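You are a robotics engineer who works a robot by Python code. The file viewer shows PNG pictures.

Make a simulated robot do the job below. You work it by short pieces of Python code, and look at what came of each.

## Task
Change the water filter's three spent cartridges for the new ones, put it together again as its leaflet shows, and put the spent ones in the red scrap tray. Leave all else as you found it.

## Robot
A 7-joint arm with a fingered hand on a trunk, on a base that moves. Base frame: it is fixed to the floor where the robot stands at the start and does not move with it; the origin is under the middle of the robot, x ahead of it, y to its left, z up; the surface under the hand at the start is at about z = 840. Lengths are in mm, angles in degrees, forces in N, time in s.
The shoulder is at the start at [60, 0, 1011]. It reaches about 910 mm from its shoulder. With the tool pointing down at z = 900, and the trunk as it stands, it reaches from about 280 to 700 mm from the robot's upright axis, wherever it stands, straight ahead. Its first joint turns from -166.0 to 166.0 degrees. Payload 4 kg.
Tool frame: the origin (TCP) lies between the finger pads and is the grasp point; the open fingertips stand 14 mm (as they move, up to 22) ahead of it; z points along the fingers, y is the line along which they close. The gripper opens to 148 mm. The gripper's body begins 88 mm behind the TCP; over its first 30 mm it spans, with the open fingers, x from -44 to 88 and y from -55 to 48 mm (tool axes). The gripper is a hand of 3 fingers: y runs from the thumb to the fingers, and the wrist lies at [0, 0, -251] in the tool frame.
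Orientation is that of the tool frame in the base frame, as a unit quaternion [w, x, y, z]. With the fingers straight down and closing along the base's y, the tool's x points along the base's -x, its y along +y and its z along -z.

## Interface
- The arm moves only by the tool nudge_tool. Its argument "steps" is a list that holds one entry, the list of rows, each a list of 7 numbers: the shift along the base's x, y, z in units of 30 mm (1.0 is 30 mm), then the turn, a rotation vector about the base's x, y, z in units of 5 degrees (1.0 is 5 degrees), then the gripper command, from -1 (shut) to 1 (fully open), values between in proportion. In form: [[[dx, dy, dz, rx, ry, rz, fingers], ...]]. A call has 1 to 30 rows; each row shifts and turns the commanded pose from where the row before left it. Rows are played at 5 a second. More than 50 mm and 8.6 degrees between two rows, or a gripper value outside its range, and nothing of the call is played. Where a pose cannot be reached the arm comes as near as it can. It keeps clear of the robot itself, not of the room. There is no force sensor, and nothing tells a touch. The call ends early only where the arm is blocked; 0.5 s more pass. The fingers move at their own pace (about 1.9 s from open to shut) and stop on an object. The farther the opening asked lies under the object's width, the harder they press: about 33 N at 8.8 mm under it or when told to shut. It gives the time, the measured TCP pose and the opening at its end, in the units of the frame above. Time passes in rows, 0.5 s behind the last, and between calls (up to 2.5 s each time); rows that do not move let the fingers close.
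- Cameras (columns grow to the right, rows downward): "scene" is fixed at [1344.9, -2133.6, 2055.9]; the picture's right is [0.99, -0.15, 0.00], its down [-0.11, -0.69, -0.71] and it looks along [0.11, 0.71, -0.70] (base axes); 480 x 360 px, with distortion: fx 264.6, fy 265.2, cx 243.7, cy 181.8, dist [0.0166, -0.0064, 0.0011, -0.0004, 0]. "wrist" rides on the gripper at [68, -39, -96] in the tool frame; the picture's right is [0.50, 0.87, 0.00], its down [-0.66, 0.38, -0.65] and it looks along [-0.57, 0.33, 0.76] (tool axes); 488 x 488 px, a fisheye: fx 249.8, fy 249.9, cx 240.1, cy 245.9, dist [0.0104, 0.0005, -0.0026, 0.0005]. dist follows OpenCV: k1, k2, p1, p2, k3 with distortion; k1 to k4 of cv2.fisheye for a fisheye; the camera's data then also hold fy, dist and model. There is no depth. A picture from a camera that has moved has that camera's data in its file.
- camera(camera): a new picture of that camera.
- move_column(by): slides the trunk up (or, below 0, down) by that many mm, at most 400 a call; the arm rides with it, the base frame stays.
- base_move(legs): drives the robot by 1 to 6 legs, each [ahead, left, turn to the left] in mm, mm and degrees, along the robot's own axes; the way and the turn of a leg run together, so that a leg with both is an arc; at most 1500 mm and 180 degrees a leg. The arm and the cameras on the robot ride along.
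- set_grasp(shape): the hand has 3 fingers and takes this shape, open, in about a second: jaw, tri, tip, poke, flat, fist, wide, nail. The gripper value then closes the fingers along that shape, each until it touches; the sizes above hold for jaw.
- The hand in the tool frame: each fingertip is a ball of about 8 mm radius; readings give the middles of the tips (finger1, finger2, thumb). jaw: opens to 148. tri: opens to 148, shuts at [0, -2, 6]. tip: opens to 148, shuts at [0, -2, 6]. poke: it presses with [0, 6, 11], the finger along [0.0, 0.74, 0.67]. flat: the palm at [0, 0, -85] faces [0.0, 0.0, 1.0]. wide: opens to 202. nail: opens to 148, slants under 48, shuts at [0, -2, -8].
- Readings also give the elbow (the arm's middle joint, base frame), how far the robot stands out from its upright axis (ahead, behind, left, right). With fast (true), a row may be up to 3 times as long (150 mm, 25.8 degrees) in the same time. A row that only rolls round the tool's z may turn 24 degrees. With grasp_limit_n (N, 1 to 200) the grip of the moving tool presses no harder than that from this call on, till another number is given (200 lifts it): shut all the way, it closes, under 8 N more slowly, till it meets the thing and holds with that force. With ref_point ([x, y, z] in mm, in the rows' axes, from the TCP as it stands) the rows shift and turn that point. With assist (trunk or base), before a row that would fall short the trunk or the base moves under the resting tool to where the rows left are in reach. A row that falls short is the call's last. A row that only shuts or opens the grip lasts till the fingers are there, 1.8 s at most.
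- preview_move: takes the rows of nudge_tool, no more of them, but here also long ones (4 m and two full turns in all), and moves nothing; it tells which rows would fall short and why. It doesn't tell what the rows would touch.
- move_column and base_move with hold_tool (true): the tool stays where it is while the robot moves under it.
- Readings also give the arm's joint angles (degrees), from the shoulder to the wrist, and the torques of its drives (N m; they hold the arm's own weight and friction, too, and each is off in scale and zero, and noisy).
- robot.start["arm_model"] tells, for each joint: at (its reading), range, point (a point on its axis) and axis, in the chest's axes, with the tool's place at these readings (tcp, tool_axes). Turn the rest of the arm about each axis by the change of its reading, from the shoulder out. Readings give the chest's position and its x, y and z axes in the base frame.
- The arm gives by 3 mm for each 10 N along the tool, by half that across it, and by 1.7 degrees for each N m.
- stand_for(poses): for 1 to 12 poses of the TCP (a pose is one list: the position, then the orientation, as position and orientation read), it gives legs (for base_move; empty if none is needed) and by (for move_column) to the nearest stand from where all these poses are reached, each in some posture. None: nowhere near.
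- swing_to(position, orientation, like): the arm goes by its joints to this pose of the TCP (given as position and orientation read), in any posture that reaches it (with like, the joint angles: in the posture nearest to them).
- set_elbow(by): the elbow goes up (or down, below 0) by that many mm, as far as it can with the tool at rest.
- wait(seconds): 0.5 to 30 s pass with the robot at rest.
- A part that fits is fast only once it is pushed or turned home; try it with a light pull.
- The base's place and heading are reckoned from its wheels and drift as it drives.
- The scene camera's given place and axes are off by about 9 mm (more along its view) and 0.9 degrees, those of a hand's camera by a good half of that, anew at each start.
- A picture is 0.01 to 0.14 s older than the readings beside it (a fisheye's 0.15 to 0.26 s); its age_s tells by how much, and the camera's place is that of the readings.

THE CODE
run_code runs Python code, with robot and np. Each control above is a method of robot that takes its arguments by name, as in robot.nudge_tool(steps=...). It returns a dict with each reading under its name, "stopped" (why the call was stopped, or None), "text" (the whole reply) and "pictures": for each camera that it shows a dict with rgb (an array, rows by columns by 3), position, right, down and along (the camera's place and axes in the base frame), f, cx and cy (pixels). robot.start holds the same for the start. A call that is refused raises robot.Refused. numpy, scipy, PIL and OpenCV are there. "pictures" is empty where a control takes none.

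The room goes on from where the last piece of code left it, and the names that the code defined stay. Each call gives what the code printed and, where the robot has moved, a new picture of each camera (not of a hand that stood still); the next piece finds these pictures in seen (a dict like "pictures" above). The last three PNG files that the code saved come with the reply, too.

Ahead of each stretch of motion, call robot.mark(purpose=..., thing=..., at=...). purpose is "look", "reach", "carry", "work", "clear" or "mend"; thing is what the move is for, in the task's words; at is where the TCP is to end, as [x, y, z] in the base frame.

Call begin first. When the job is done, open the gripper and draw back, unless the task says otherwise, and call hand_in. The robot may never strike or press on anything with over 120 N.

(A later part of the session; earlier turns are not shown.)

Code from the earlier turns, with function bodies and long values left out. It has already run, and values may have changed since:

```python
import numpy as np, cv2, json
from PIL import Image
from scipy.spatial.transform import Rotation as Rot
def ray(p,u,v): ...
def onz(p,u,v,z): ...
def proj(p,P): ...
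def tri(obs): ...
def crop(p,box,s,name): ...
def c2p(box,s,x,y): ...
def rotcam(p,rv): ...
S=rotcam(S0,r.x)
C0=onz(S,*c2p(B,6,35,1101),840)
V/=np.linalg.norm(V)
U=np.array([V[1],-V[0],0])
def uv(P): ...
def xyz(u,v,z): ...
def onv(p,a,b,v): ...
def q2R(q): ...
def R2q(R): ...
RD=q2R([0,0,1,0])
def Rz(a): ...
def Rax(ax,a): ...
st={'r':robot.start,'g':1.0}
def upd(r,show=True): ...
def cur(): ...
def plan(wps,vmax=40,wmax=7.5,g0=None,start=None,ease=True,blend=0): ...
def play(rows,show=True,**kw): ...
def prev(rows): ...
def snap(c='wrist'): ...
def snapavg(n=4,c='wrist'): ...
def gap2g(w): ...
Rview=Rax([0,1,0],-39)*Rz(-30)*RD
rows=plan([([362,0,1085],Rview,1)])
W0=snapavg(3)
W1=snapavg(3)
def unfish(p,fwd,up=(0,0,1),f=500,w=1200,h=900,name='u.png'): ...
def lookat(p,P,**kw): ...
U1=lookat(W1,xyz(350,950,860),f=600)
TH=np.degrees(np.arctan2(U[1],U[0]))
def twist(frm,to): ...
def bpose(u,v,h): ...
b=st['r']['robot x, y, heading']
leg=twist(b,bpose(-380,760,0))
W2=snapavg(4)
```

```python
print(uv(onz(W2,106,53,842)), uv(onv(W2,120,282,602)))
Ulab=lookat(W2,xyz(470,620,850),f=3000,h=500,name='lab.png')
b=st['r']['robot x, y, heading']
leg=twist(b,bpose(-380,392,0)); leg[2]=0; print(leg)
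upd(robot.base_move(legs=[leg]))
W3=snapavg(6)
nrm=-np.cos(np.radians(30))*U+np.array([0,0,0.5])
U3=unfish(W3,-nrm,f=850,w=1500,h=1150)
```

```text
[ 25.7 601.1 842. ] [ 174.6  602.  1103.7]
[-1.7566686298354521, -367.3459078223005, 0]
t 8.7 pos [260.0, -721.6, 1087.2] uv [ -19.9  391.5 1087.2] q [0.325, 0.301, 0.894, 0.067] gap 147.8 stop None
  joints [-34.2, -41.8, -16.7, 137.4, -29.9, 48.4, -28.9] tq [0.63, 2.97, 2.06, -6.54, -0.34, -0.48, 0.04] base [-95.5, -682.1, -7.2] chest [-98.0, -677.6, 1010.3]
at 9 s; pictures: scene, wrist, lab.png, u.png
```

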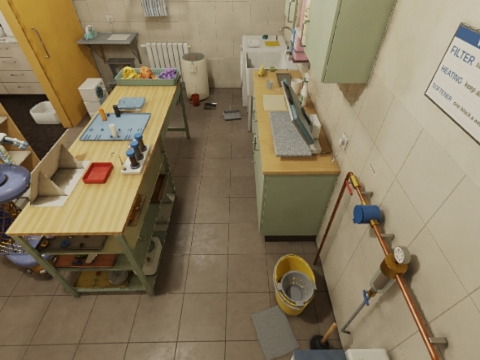

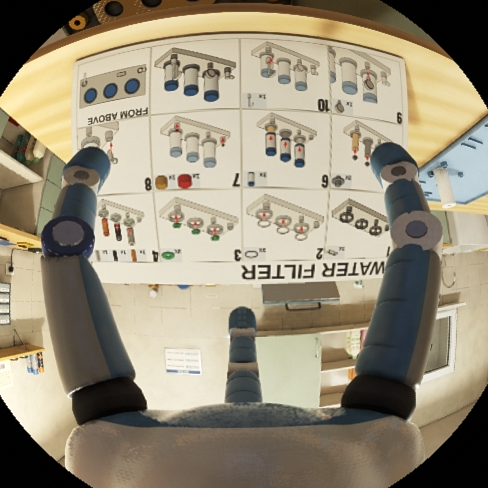

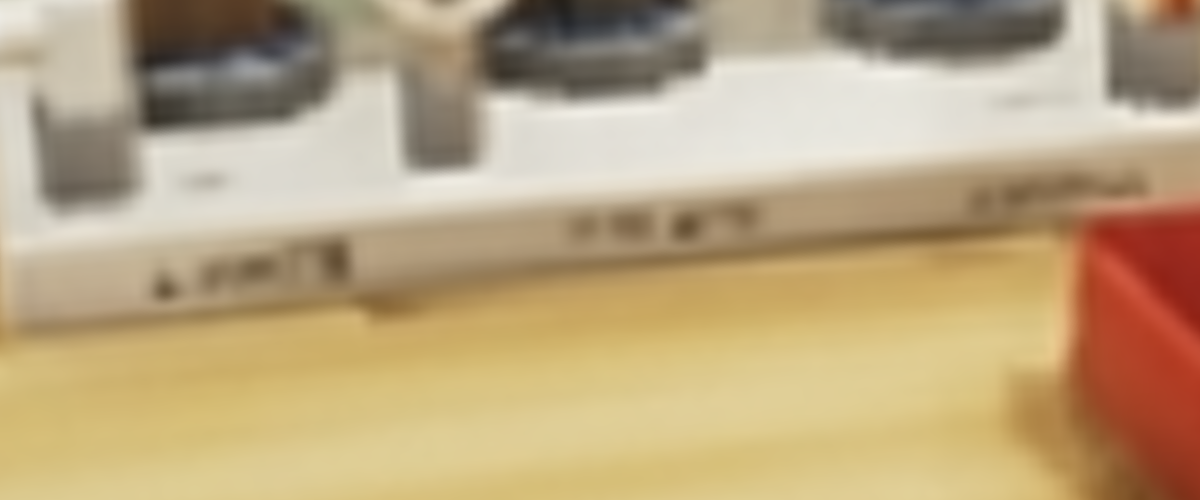

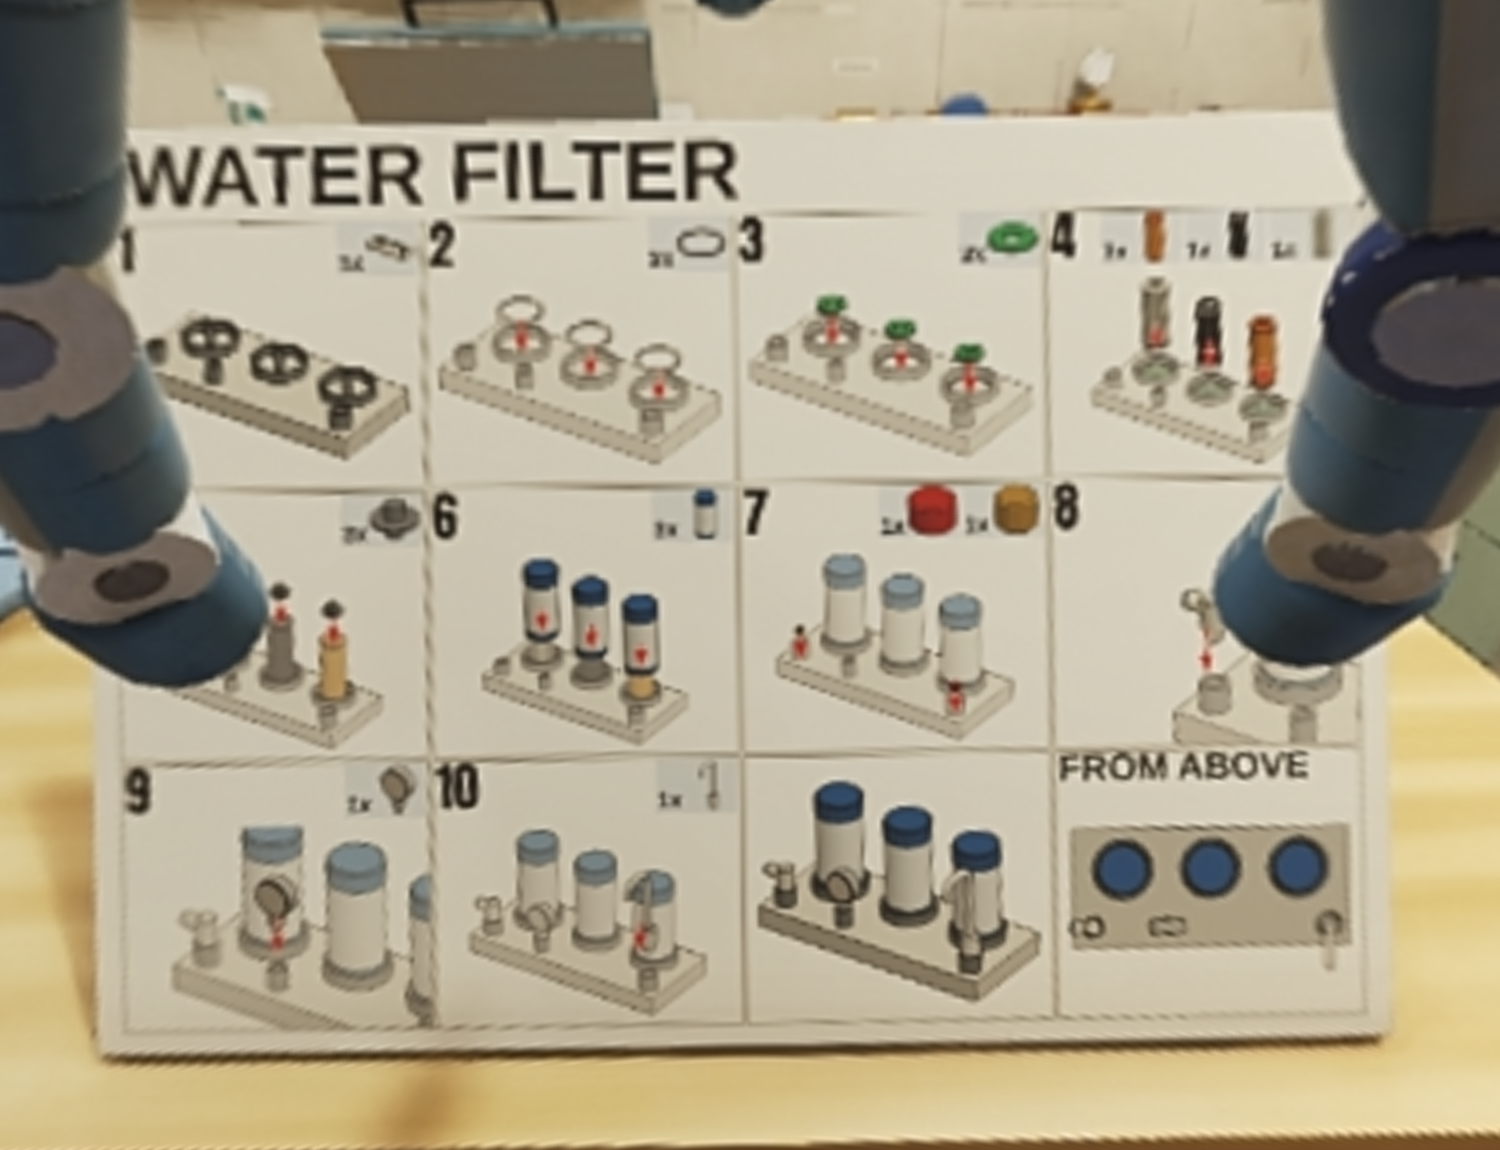

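```python
W3=snapavg(12)
U3=unfish(W3,-nrm,f=1700,w=3000,h=2300,name=None)
im=U3['rgb'].astype(np.float32); sh=im+1.2*(im-cv2.GaussianBlur(im,(0,0),6))
crop(sh,(400,950,1500,1520),1.4,'a.png'); crop(sh,(1450,400,2700,980),1.2,'b.png'); crop(sh,(1450,1480,2780,2060),1.2,'c.png')
```

```text
at 9 s; pictures: a.png, b.png, c.png
```

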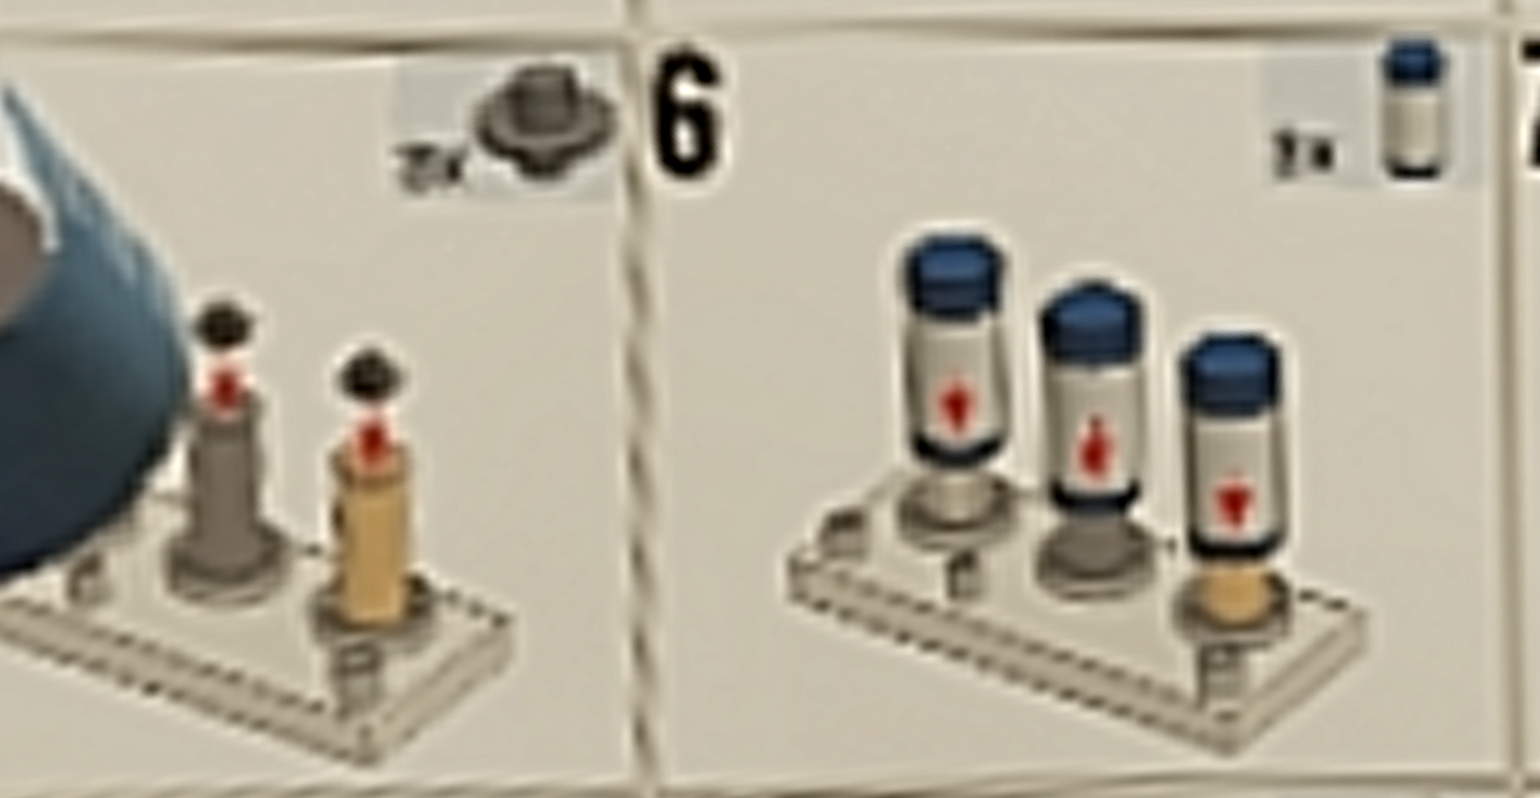

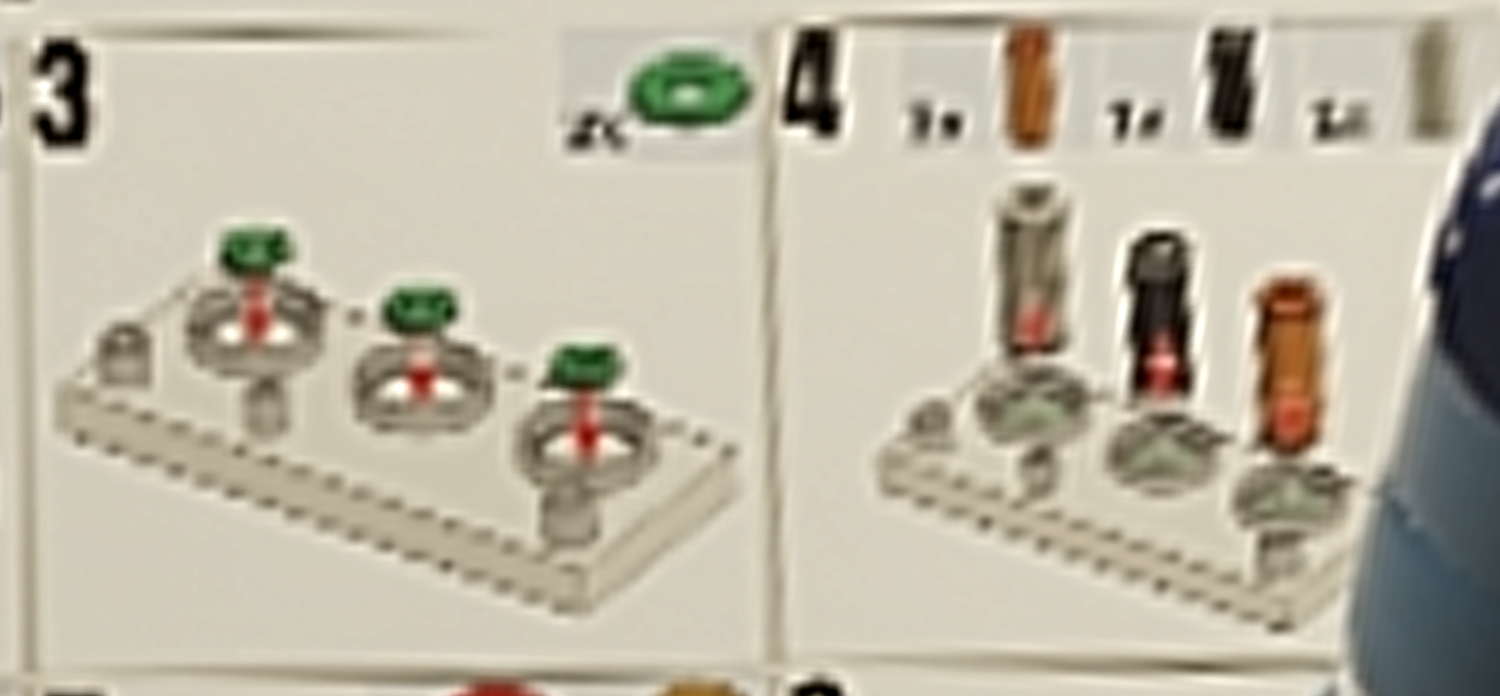

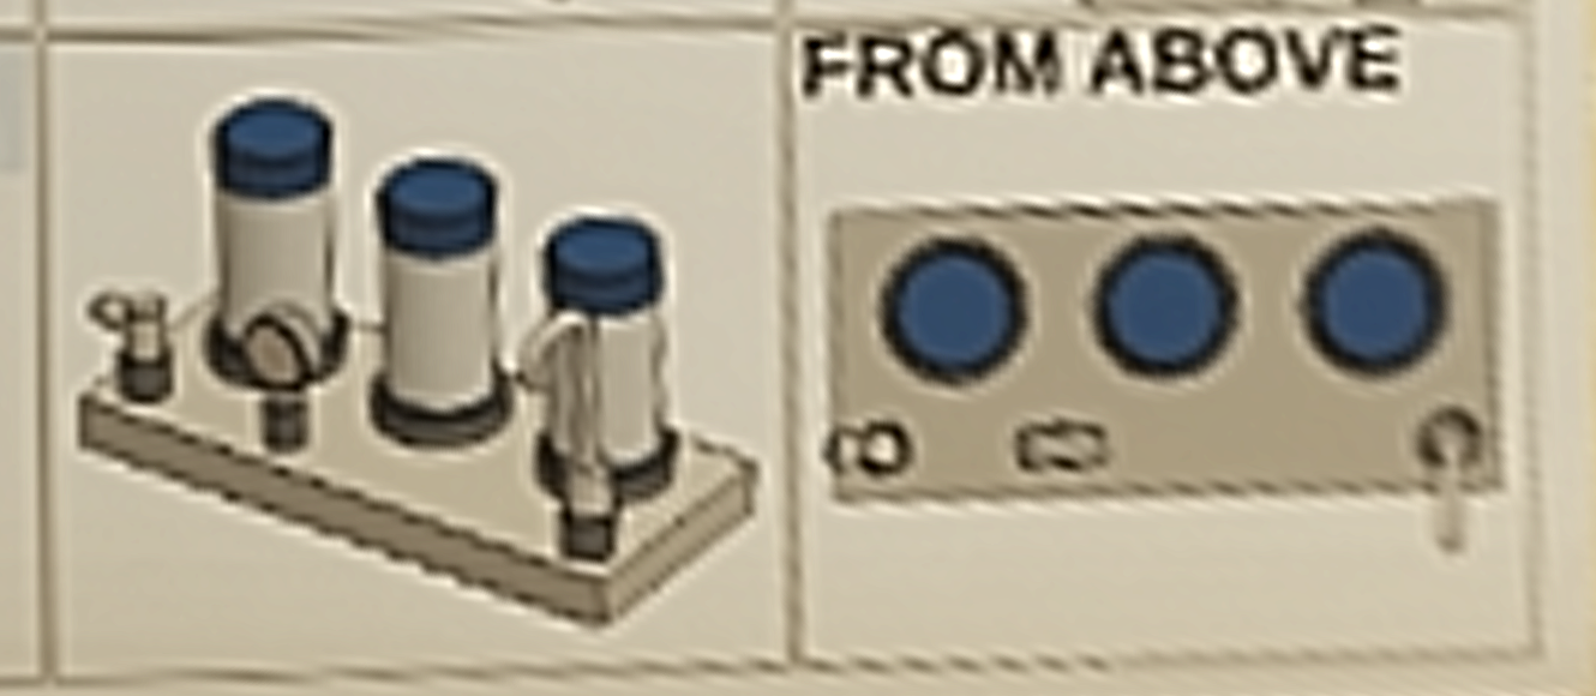

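```python
print(st['r']['text'])
Sa=snapavg(4,'scene')
crop(Sa,(0,100,120,310),5,'s4.png')
crop(W0,(190,0,470,120),5,'w1.png')
AM=robot.start['arm_model']
def fk(q):
    T=np.eye(4)
    for i in range(7):
        R=Rax(AM['axis'][i],q[i]-AM['at'][i]).as_matrix(); p=np.array(AM['point'][i])
        A=np.eye(4);A[:3,:3]=R;A[:3,3]=p-R@p; T=T@A
    return T[:3,:3]@np.array(AM['tcp'])+T[:3,3], Rot.from_matrix(T[:3,:3]@np.array(AM['tool_axes']).T)
print(fk(st['r']['joint angles'])[0])
for q4 in (2,5,10,15,20,30):
    p,R=fk([0,90,0,q4,0,0,0]); w=p-251*R.apply([0,0,1]); print(q4,np.linalg.norm(w-[60,0,0]))
for (u,v,z) in [(117,1149,925),(213,1207,925)]:
    print(robot.stand_for(poses=[[*map(float,xyz(u,v,z)),0,0,1,0]])['text'])
```

```text
time: 8.7
position: [260.0, -721.6, 1087.2]
orientation: [0.325, 0.301, 0.894, 0.067]
finger_gap: 147.8
shape: jaw
fingertips: [[71.0, 41.3, 6.3], [-71.4, 41.0, 5.8], [0.0, -81.5, 5.6]]
joint angles: [-34.2, -41.8, -16.7, 137.4, -29.9, 48.4, -28.9]
joint torques: [0.63, 2.97, 2.06, -6.54, -0.34, -0.48, 0.04]
elbow: [-210.0, -783.9, 1284.7]
trunk travel left (down, up): [-446.0, 144.0]
robot x, y, heading: [-95.5, -682.1, -7.2]
stands out: [440.0, 307.0, 331.0, 311.0]
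chest position: [-98.0, -677.6, 1010.3]
chest axes: [[0.9917, -0.1284, 0.0001], [0.1284, 0.9917, -0.0004], [0.0, 0.0004, 1.0]]
[361.    0.6  76.6]
2 660.889424782485
5 662.2671167047396
10 663.5547249272229
15 663.5797334150212
20 662.3420945048264
30 656.0907117664638
legs: [[150.0, 375.0, 0.0]]
by: 0.0
legs: [[150.0, 450.0, 0.0]]
by: 100.0
at 9 s; pictures: scene, wrist, s4.png, w1.png
```

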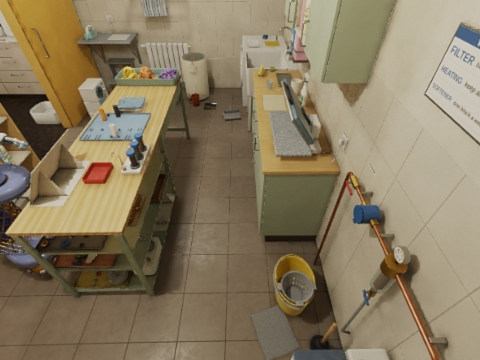

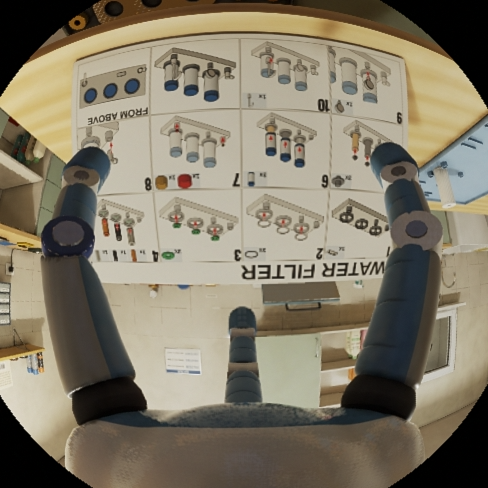

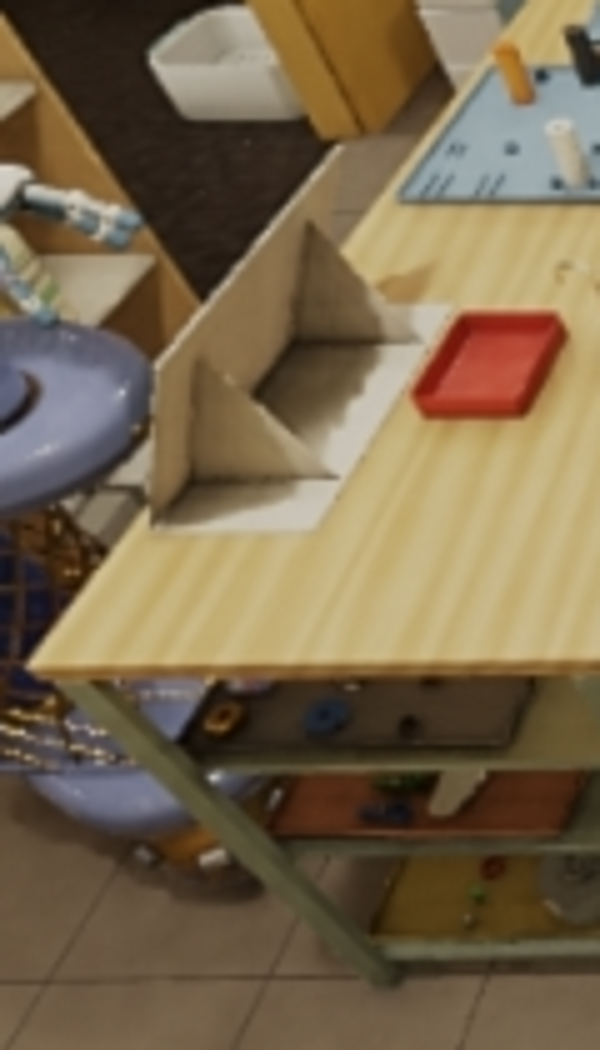

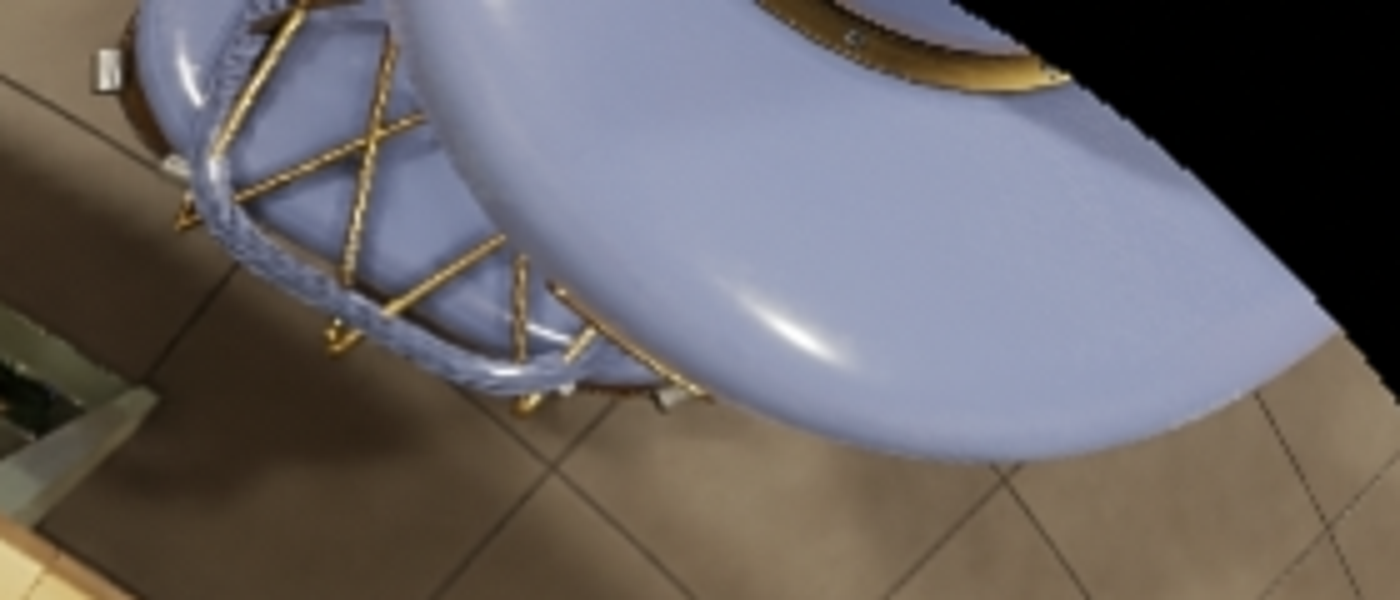

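```python
for z in (0,400,800): print('box corner',z,uv(onz(S,293,350,z)))
b=st['r']['robot x, y, heading']
ps=[b,bpose(-400,0,0),bpose(0,-400,90),bpose(615,-400,90),bpose(1015,0,180)]
legs=[twist(ps[i],ps[i+1]) for i in range(4)]; print(np.array(legs))
robot.mark(purpose="reach",thing="water filter",at=[float(x) for x in xyz(655,0,1087)])
upd(robot.base_move(legs=legs))
print(uv([*st['r']['robot x, y, heading'][:2],0]))
W4=snapavg(4)
```

```text
box corner 0 [1614.2 -374.7    0. ]
box corner 400 [1543.5 -468.3  400. ]
box corner 800 [1472.8 -562.   800. ]
[[ -25.2 -381.    -0.8]
 [   0.  -628.3   90. ]
 [  -0.  -615.     0. ]
 [   0.  -628.3   90. ]]
t 23.2 pos [901.1, -1220.8, 1087.4] uv [ 684.4  -13.8 1087.4] q [0.053, 0.88, -0.341, -0.328] gap 147.8 stop None
  joints [-34.2, -41.8, -16.7, 137.4, -29.9, 48.4, -28.9] tq [0.32, 2.7, 2.06, -6.45, -0.29, -0.51, 0.02] base [1253.4, -1296.8, 167.5] chest [1253.3, -1298.5, 1009.7]
[1043.8  -40.1    0. ]
at 23 s; pictures: scene, wrist
```

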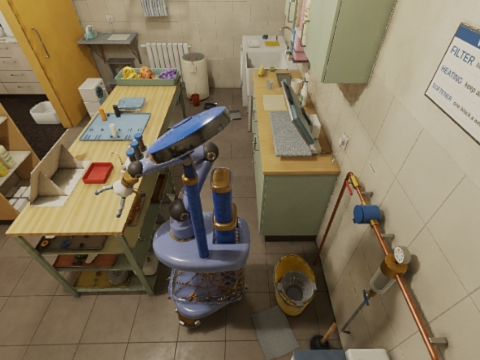

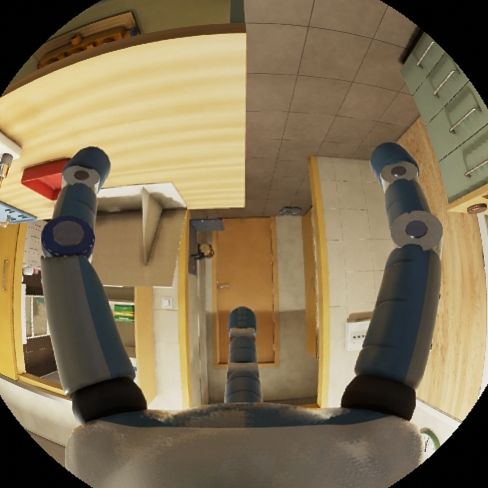

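```python
crop(W4,(0,0,300,260),4.5,'a.png')
Sa=snapavg(4,'scene'); crop(Sa,(100,140,300,340),6,'b.png')
for a in [(246,33),(244.5,207),(100,50),(180,35),(30,80),(246,120)]: print(a,uv(onz(W4,*a,840)))
print(st['r']['stands out'])
```

```text
(246, 33) [641.  -17.9 840. ]
(244.5, 207) [ 31.7  21.3 840. ]
(100, 50) [658.4 158.5 840. ]
(180, 35) [649.   56.3 840. ]
(30, 80) [661.7 288.1 840. ]
(246, 120) [471.9  -8.  840. ]
[440.0, 321.0, 331.0, 282.0]
at 23 s; pictures: a.png, b.png
```

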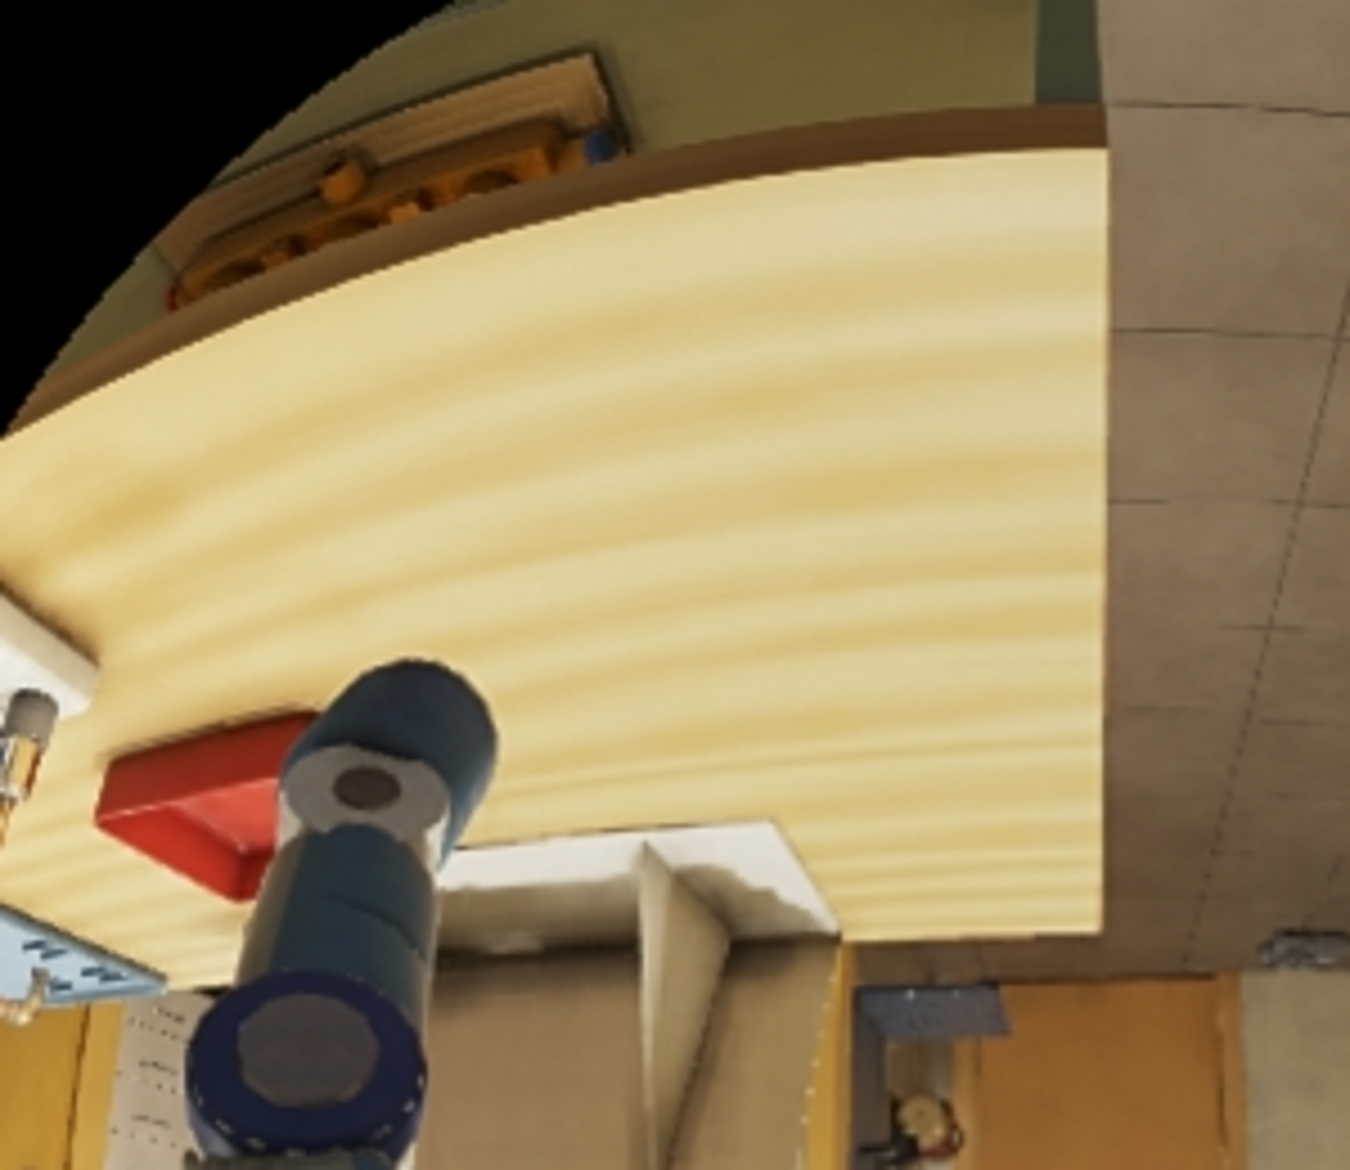

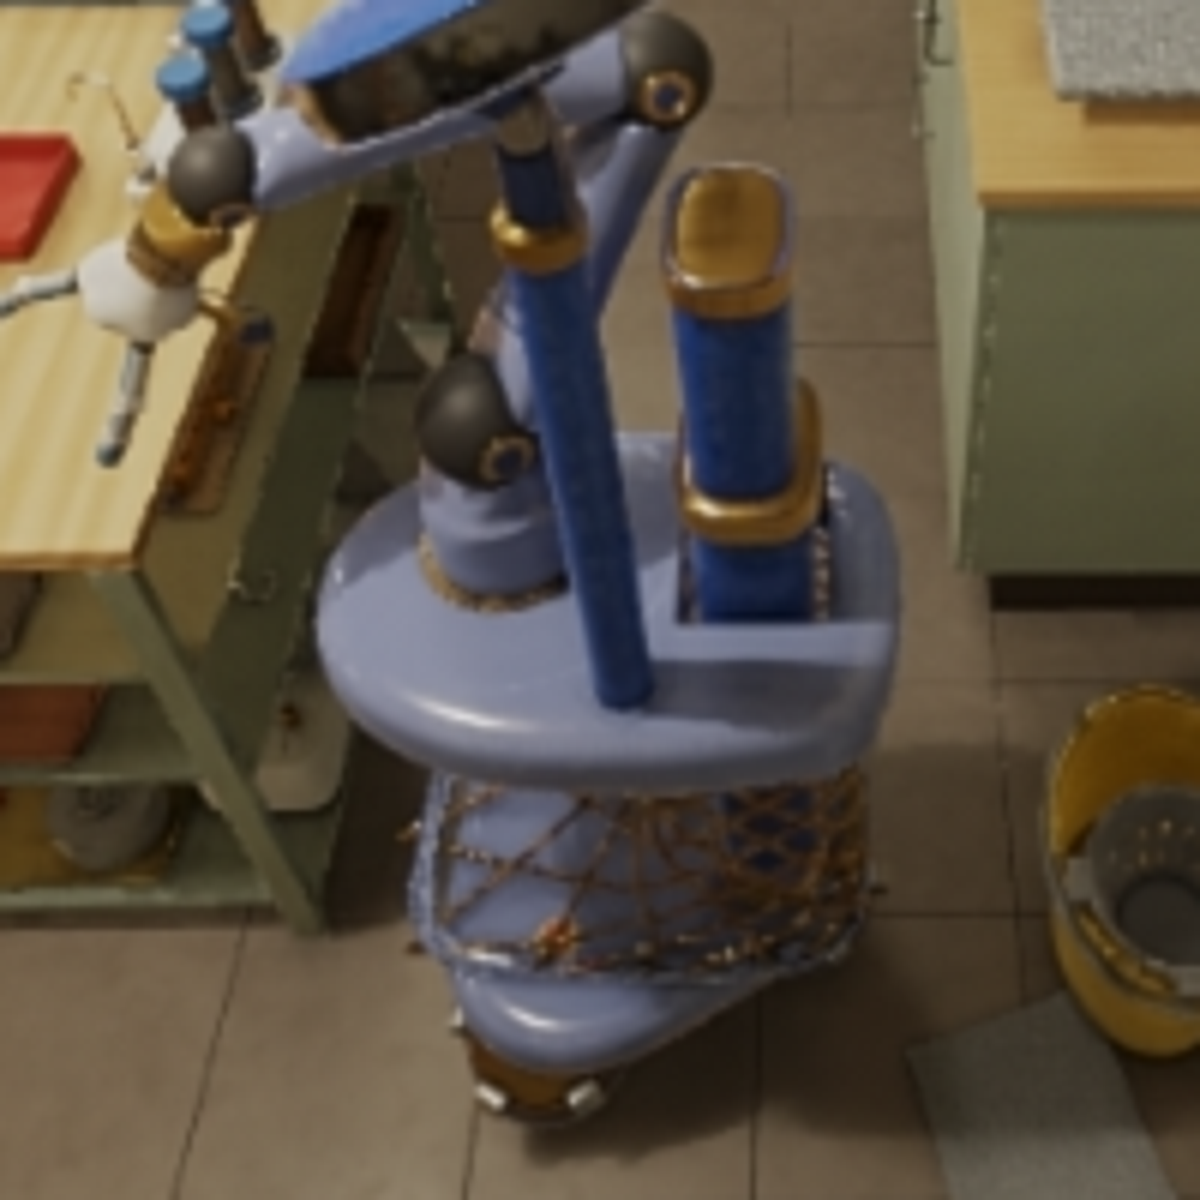

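```python
OLD=(C0.copy(),U.copy(),V.copy())
# triangulate the new cartridges in the first frame for later
for n,o in dict(orange=[(W0,*c2p((0,0),2.5,497,650)),(U1,364,543)],black=[(W0,*c2p((0,0),2.5,501,777)),(U1,265,466)]).items():
    X,e=tri(o); print(n,uv(X),e)
Pc=onz(W4,246,33,840)
U=Rz(-3.8).apply(U); V=Rz(-3.8).apply(V); C0=Pc-614*U; TH=np.degrees(np.arctan2(U[1],U[0]))
b=st['r']['robot x, y, heading']; print(uv([b[0],b[1],0]),b[2]-TH)
robot.mark(purpose="reach",thing="water filter",at=[float(x) for x in xyz(620,600,1227)])
upd(robot.move_column(by=138))
b=st['r']['robot x, y, heading']
leg=twist(b,bpose(975,600,180)); print(leg)
upd(robot.base_move(legs=[leg]))
b=st['r']['robot x, y, heading']; print(uv([b[0],b[1],0]),b[2]-TH)
W5=snapavg(4)
U5=lookat(W5,xyz(480,650,860),f=800)
```

```text
orange [  99.  1137.9  959.2] [0.02, 0.02]
black [ 175.9 1188.1  966.8] [0.36, 0.36]
[1017.4    4.5    0. ] 179.28851485724016
t 25.4 pos [901.4, -1221.1, 1226.1] uv [ 657.4    6.7 1226.1] q [0.052, 0.879, -0.342, -0.328] gap 147.8 stop None
  joints [-34.3, -41.8, -16.6, 137.3, -30.0, 48.5, -28.8] tq [-0.21, 2.43, 2.17, -6.75, -0.22, -0.46, -0.03] base [1253.4, -1297.0, 167.5] chest [1253.5, -1298.0, 1147.0]
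[46.13336529860463, -595.3765507287537, 0.711485142759841]
t 29.5 pos [971.5, -633.1, 1224.6] uv [ 605.8  596.7 1224.6] q [0.056, 0.883, -0.331, -0.327] gap 147.8 stop None
  joints [-34.4, -41.8, -16.6, 137.2, -29.9, 48.6, -28.8] tq [0.18, 2.55, 1.85, -6.37, -0.27, -0.52, -0.03] base [1330.2, -704.2, 169.2] chest [1326.0, -702.0, 1146.6]
[971.5 600.3   0. ] 180.98851485724015
at 30 s; pictures: scene, wrist, u.png
```

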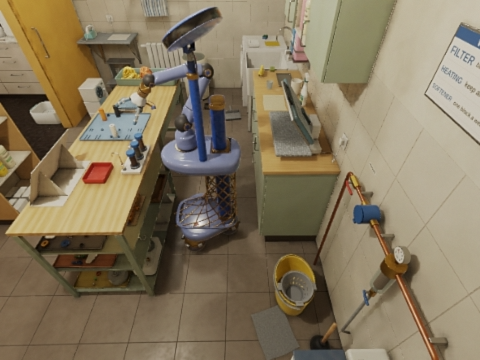

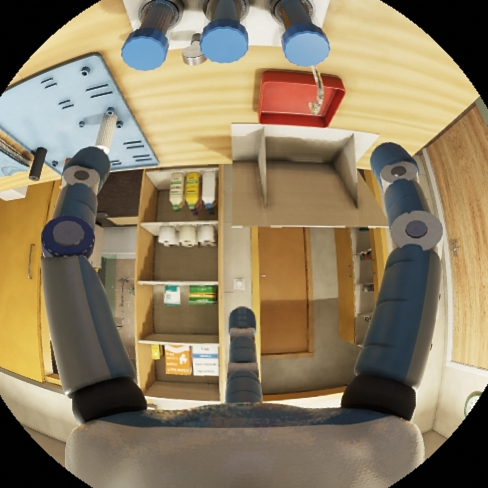

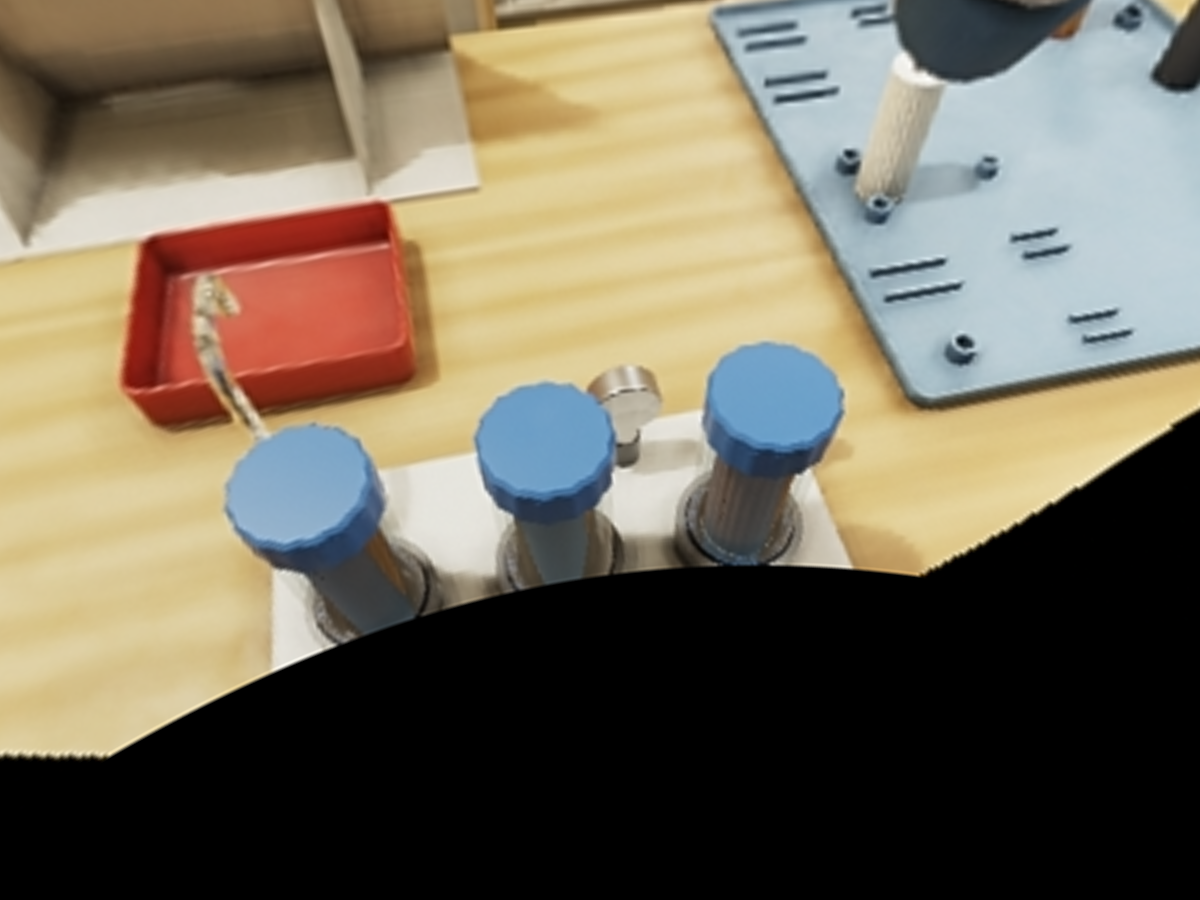

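```python
def uv_old(P):
    P=np.array(P,float); return np.array([(P-OLD[0])@OLD[1],(P-OLD[0])@OLD[2],P[2]])
U2m=lookat(W2,OLD[0]+250*OLD[1]+1020*OLD[2],f=800,name='a.png')
print('old mat corners',[uv_old(onz(U1,*a,848)) for a in [(950,678),(136,893),(298,427),(658,390)]])
print('old bases',[uv_old(onz(U1,*a,843)) for a in [(392,688),(302,596)]])
print('old rings',[uv_old(onz(U1,*a,853)) for a in [(265,689),(635,583),(583,484),(631,401)]])
print('now mat',[uv(onz(U5,*a,848)) for a in [(712,8),(918,402)]])
print('now stand',uv(onz(U5,479,188,843)))
print('now rings',[uv(onz(U5,*a,853)) for a in [(1131,12),(989,161),(962,342),(880,202),(849,155)]])
print('white base',uv(onz(U5,880,185,843)),'black',uv(onz(U5,1178,72,843)))
print('tray',[uv(onz(U5,*a,875)) for a in [(142,237),(387,200),(412,345),(121,385)]])
for z in (980,1000,1020): print(z,[uv(onz(U5,*a,z)) for a in [(302,484),(545,440),(774,397),(476,440),(615,440)]])
print([uv(onz(U5,*a,872)) for a in [(372,597),(560,550),(740,517)]])
```

```text
old mat corners [array([ 35. , 841.3, 848. ]), array([  44.4, 1240.2,  848. ]), array([ 525.7, 1239.3,  848. ]), array([515.4, 821.7, 848. ])]
old bases [array([ 126.7, 1143. ,  843. ]), array([ 227.7, 1201.5,  843. ])]
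old rings [array([ 136.6, 1207.3,  853. ]), array([161.2, 984.2, 853. ]), array([303.1, 980.4, 853. ]), array([478.1, 871.6, 853. ])]
now mat [array([ 16.5, 858.3, 848. ]), array([480.1, 852.8, 848. ])]
now stand [215.2 612.8 843. ]
now rings [array([ 113.9, 1227.5,  853. ]), array([ 280.7, 1000.9,  853. ]), array([444.5, 898. , 853. ]), array([306.7, 900. , 853. ]), array([250.8, 898.1, 853. ])]
white base [277.9 915.4 843. ] black [ 193.9 1228.9  843. ]
tray [array([256.2, 382.7, 875. ]), array([254.1, 546.9, 875. ]), array([390.4, 552.1, 875. ]), array([384.4, 381.7, 875. ])]
980 [array([546.1, 515.9, 980. ]), array([546.1, 612.6, 980. ]), array([545.4, 710.6, 980. ]), array([540.1, 585.3, 980. ]), array([552.2, 640.4, 980. ])]
1000 [array([ 559.4,  521.9, 1000. ]), array([ 559.4,  611.4, 1000. ]), array([ 558.7,  702.1, 1000. ]), array([ 553.9,  586.1, 1000. ]), array([ 565.1,  637.1, 1000. ])]
1020 [array([ 572.7,  527.8, 1020. ]), array([ 572.7,  610.2, 1020. ]), array([ 572.1,  693.7, 1020. ]), array([ 567.6,  586.9, 1020. ]), array([ 577.9,  633.9, 1020. ])]
[array([549. , 517.3, 872. ]), array([543.7, 614.7, 872. ]), array([545.2, 712.3, 872. ])]
at 30 s; pictures: a.png
```

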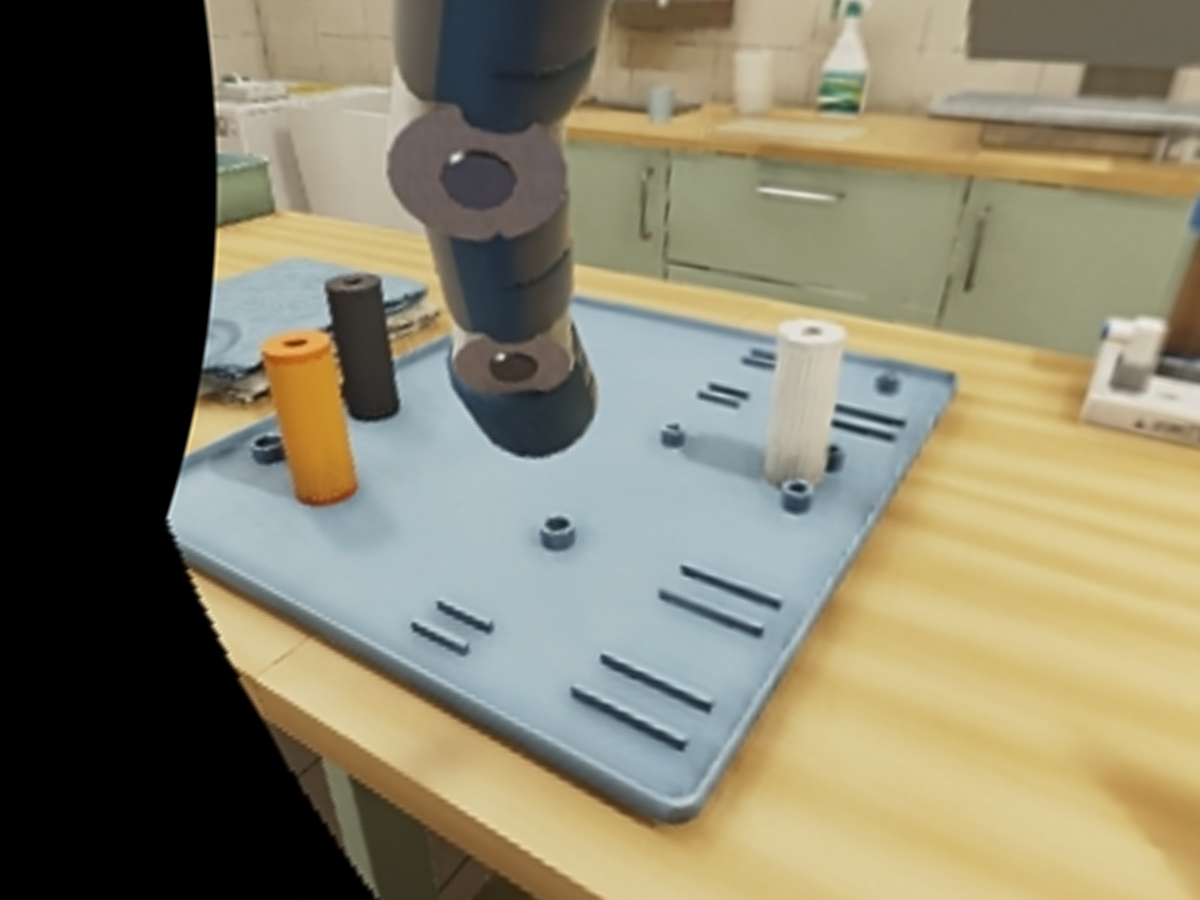

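```python
b=st['r']['robot x, y, heading']
leg=twist(b,bpose(900,880,180)); print(leg)
robot.mark(purpose="reach",thing="water filter",at=[float(x) for x in xyz(540,880,1225)])
upd(robot.base_move(legs=[leg]))
b=st['r']['robot x, y, heading']; print(uv([b[0],b[1],0]),b[2]-TH)
W6=snapavg(4)
U6=lookat(W6,xyz(330,1000,860),f=900)
Sa=snapavg(4,'scene'); crop(Sa,(100,90,260,250),7,'b.png')
```

```text
[69.09258564847318, -280.2704898834164, -0.9885148572401476]
t 31.8 pos [963.3, -341.5, 1225.3] uv [ 538.2  880.4 1225.3] q [0.053, 0.881, -0.338, -0.328] gap 147.8 stop None
  joints [-34.4, -41.8, -16.6, 137.2, -29.9, 48.6, -28.8] tq [0.02, 2.66, 1.98, -6.59, -0.28, -0.54, -0.02] base [1315.7, -416.6, 168.1] chest [1316.1, -415.6, 1148.3]
[898.6 878.9   0. ] 179.88851485724015
at 32 s; pictures: scene, wrist, u.png, b.png
```

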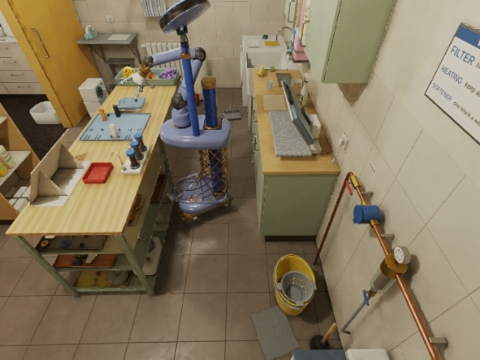

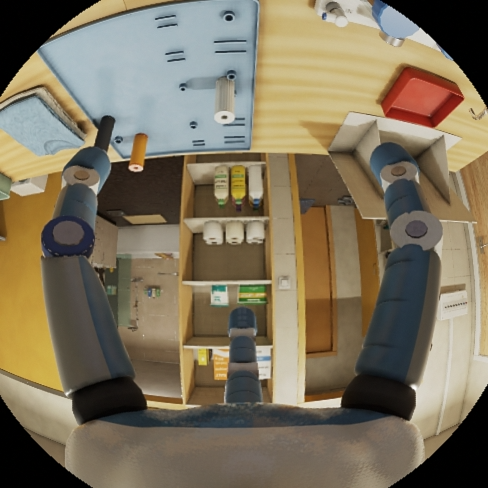

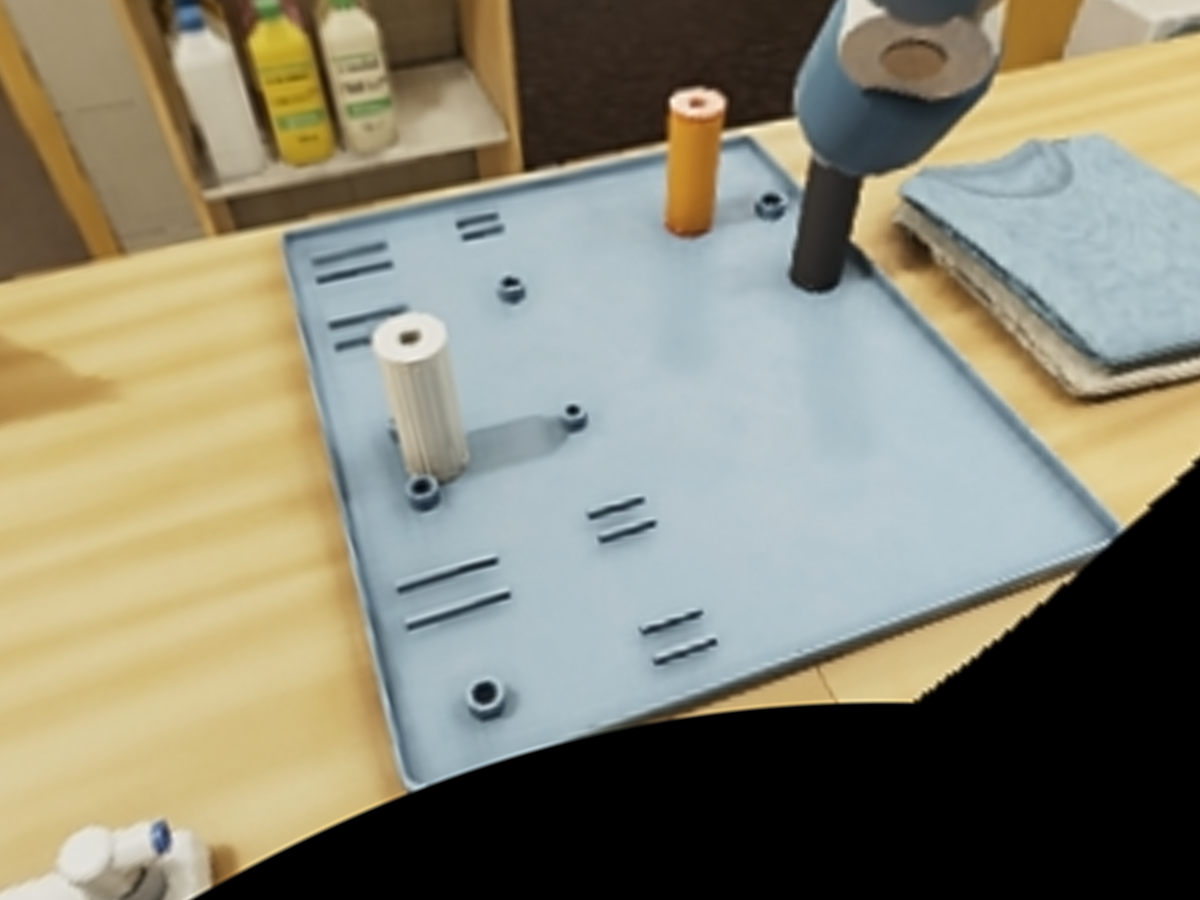

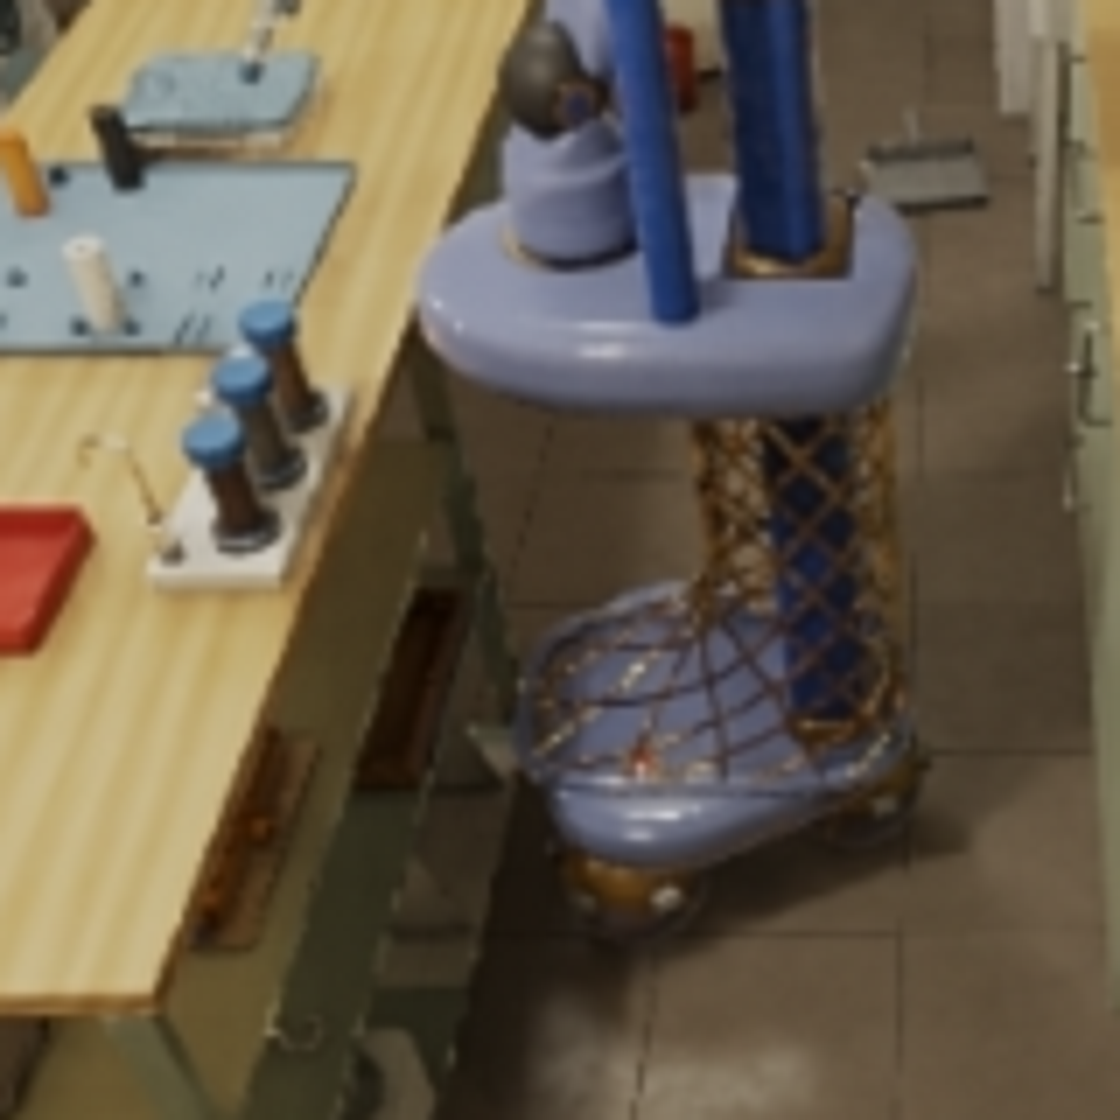

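```python
def Rtop(yaw=0): return Rz(TH+150+yaw)*RD
R0=Rtop()
rows=plan([(xyz(535,790,1140),R0,0.6)]); prev(rows)
robot.mark(purpose="reach",thing="first housing",at=[float(x) for x in xyz(546,711,965)])
play(rows)
W7=snapavg(4)
U7=lookat(W7,xyz(520,660,900),up=-U,f=900,name='a.png')
```

```text
7 rows: every row is in reach
fingertips at the last pose, as now bent (base frame): [[967.0, -507.0, 1134.0], [861.0, -412.0, 1134.0], [996.0, -368.0, 1134.0]]
t 33.7 pos [939.8, -429.6, 1138.8] uv [ 533.2  789.4 1138.8] q [0.001, 0.933, -0.359, 0.001] gap 114.7 stop None
  joints [-45.3, -5.6, -27.0, 118.4, -2.6, 66.6, -40.5] tq [0.53, -6.13, 0.49, -5.63, -0.01, -0.04, 0.0] base [1315.7, -417.1, 168.1] chest [1316.2, -416.0, 1148.1]
at 34 s; pictures: scene, wrist, a.png
```

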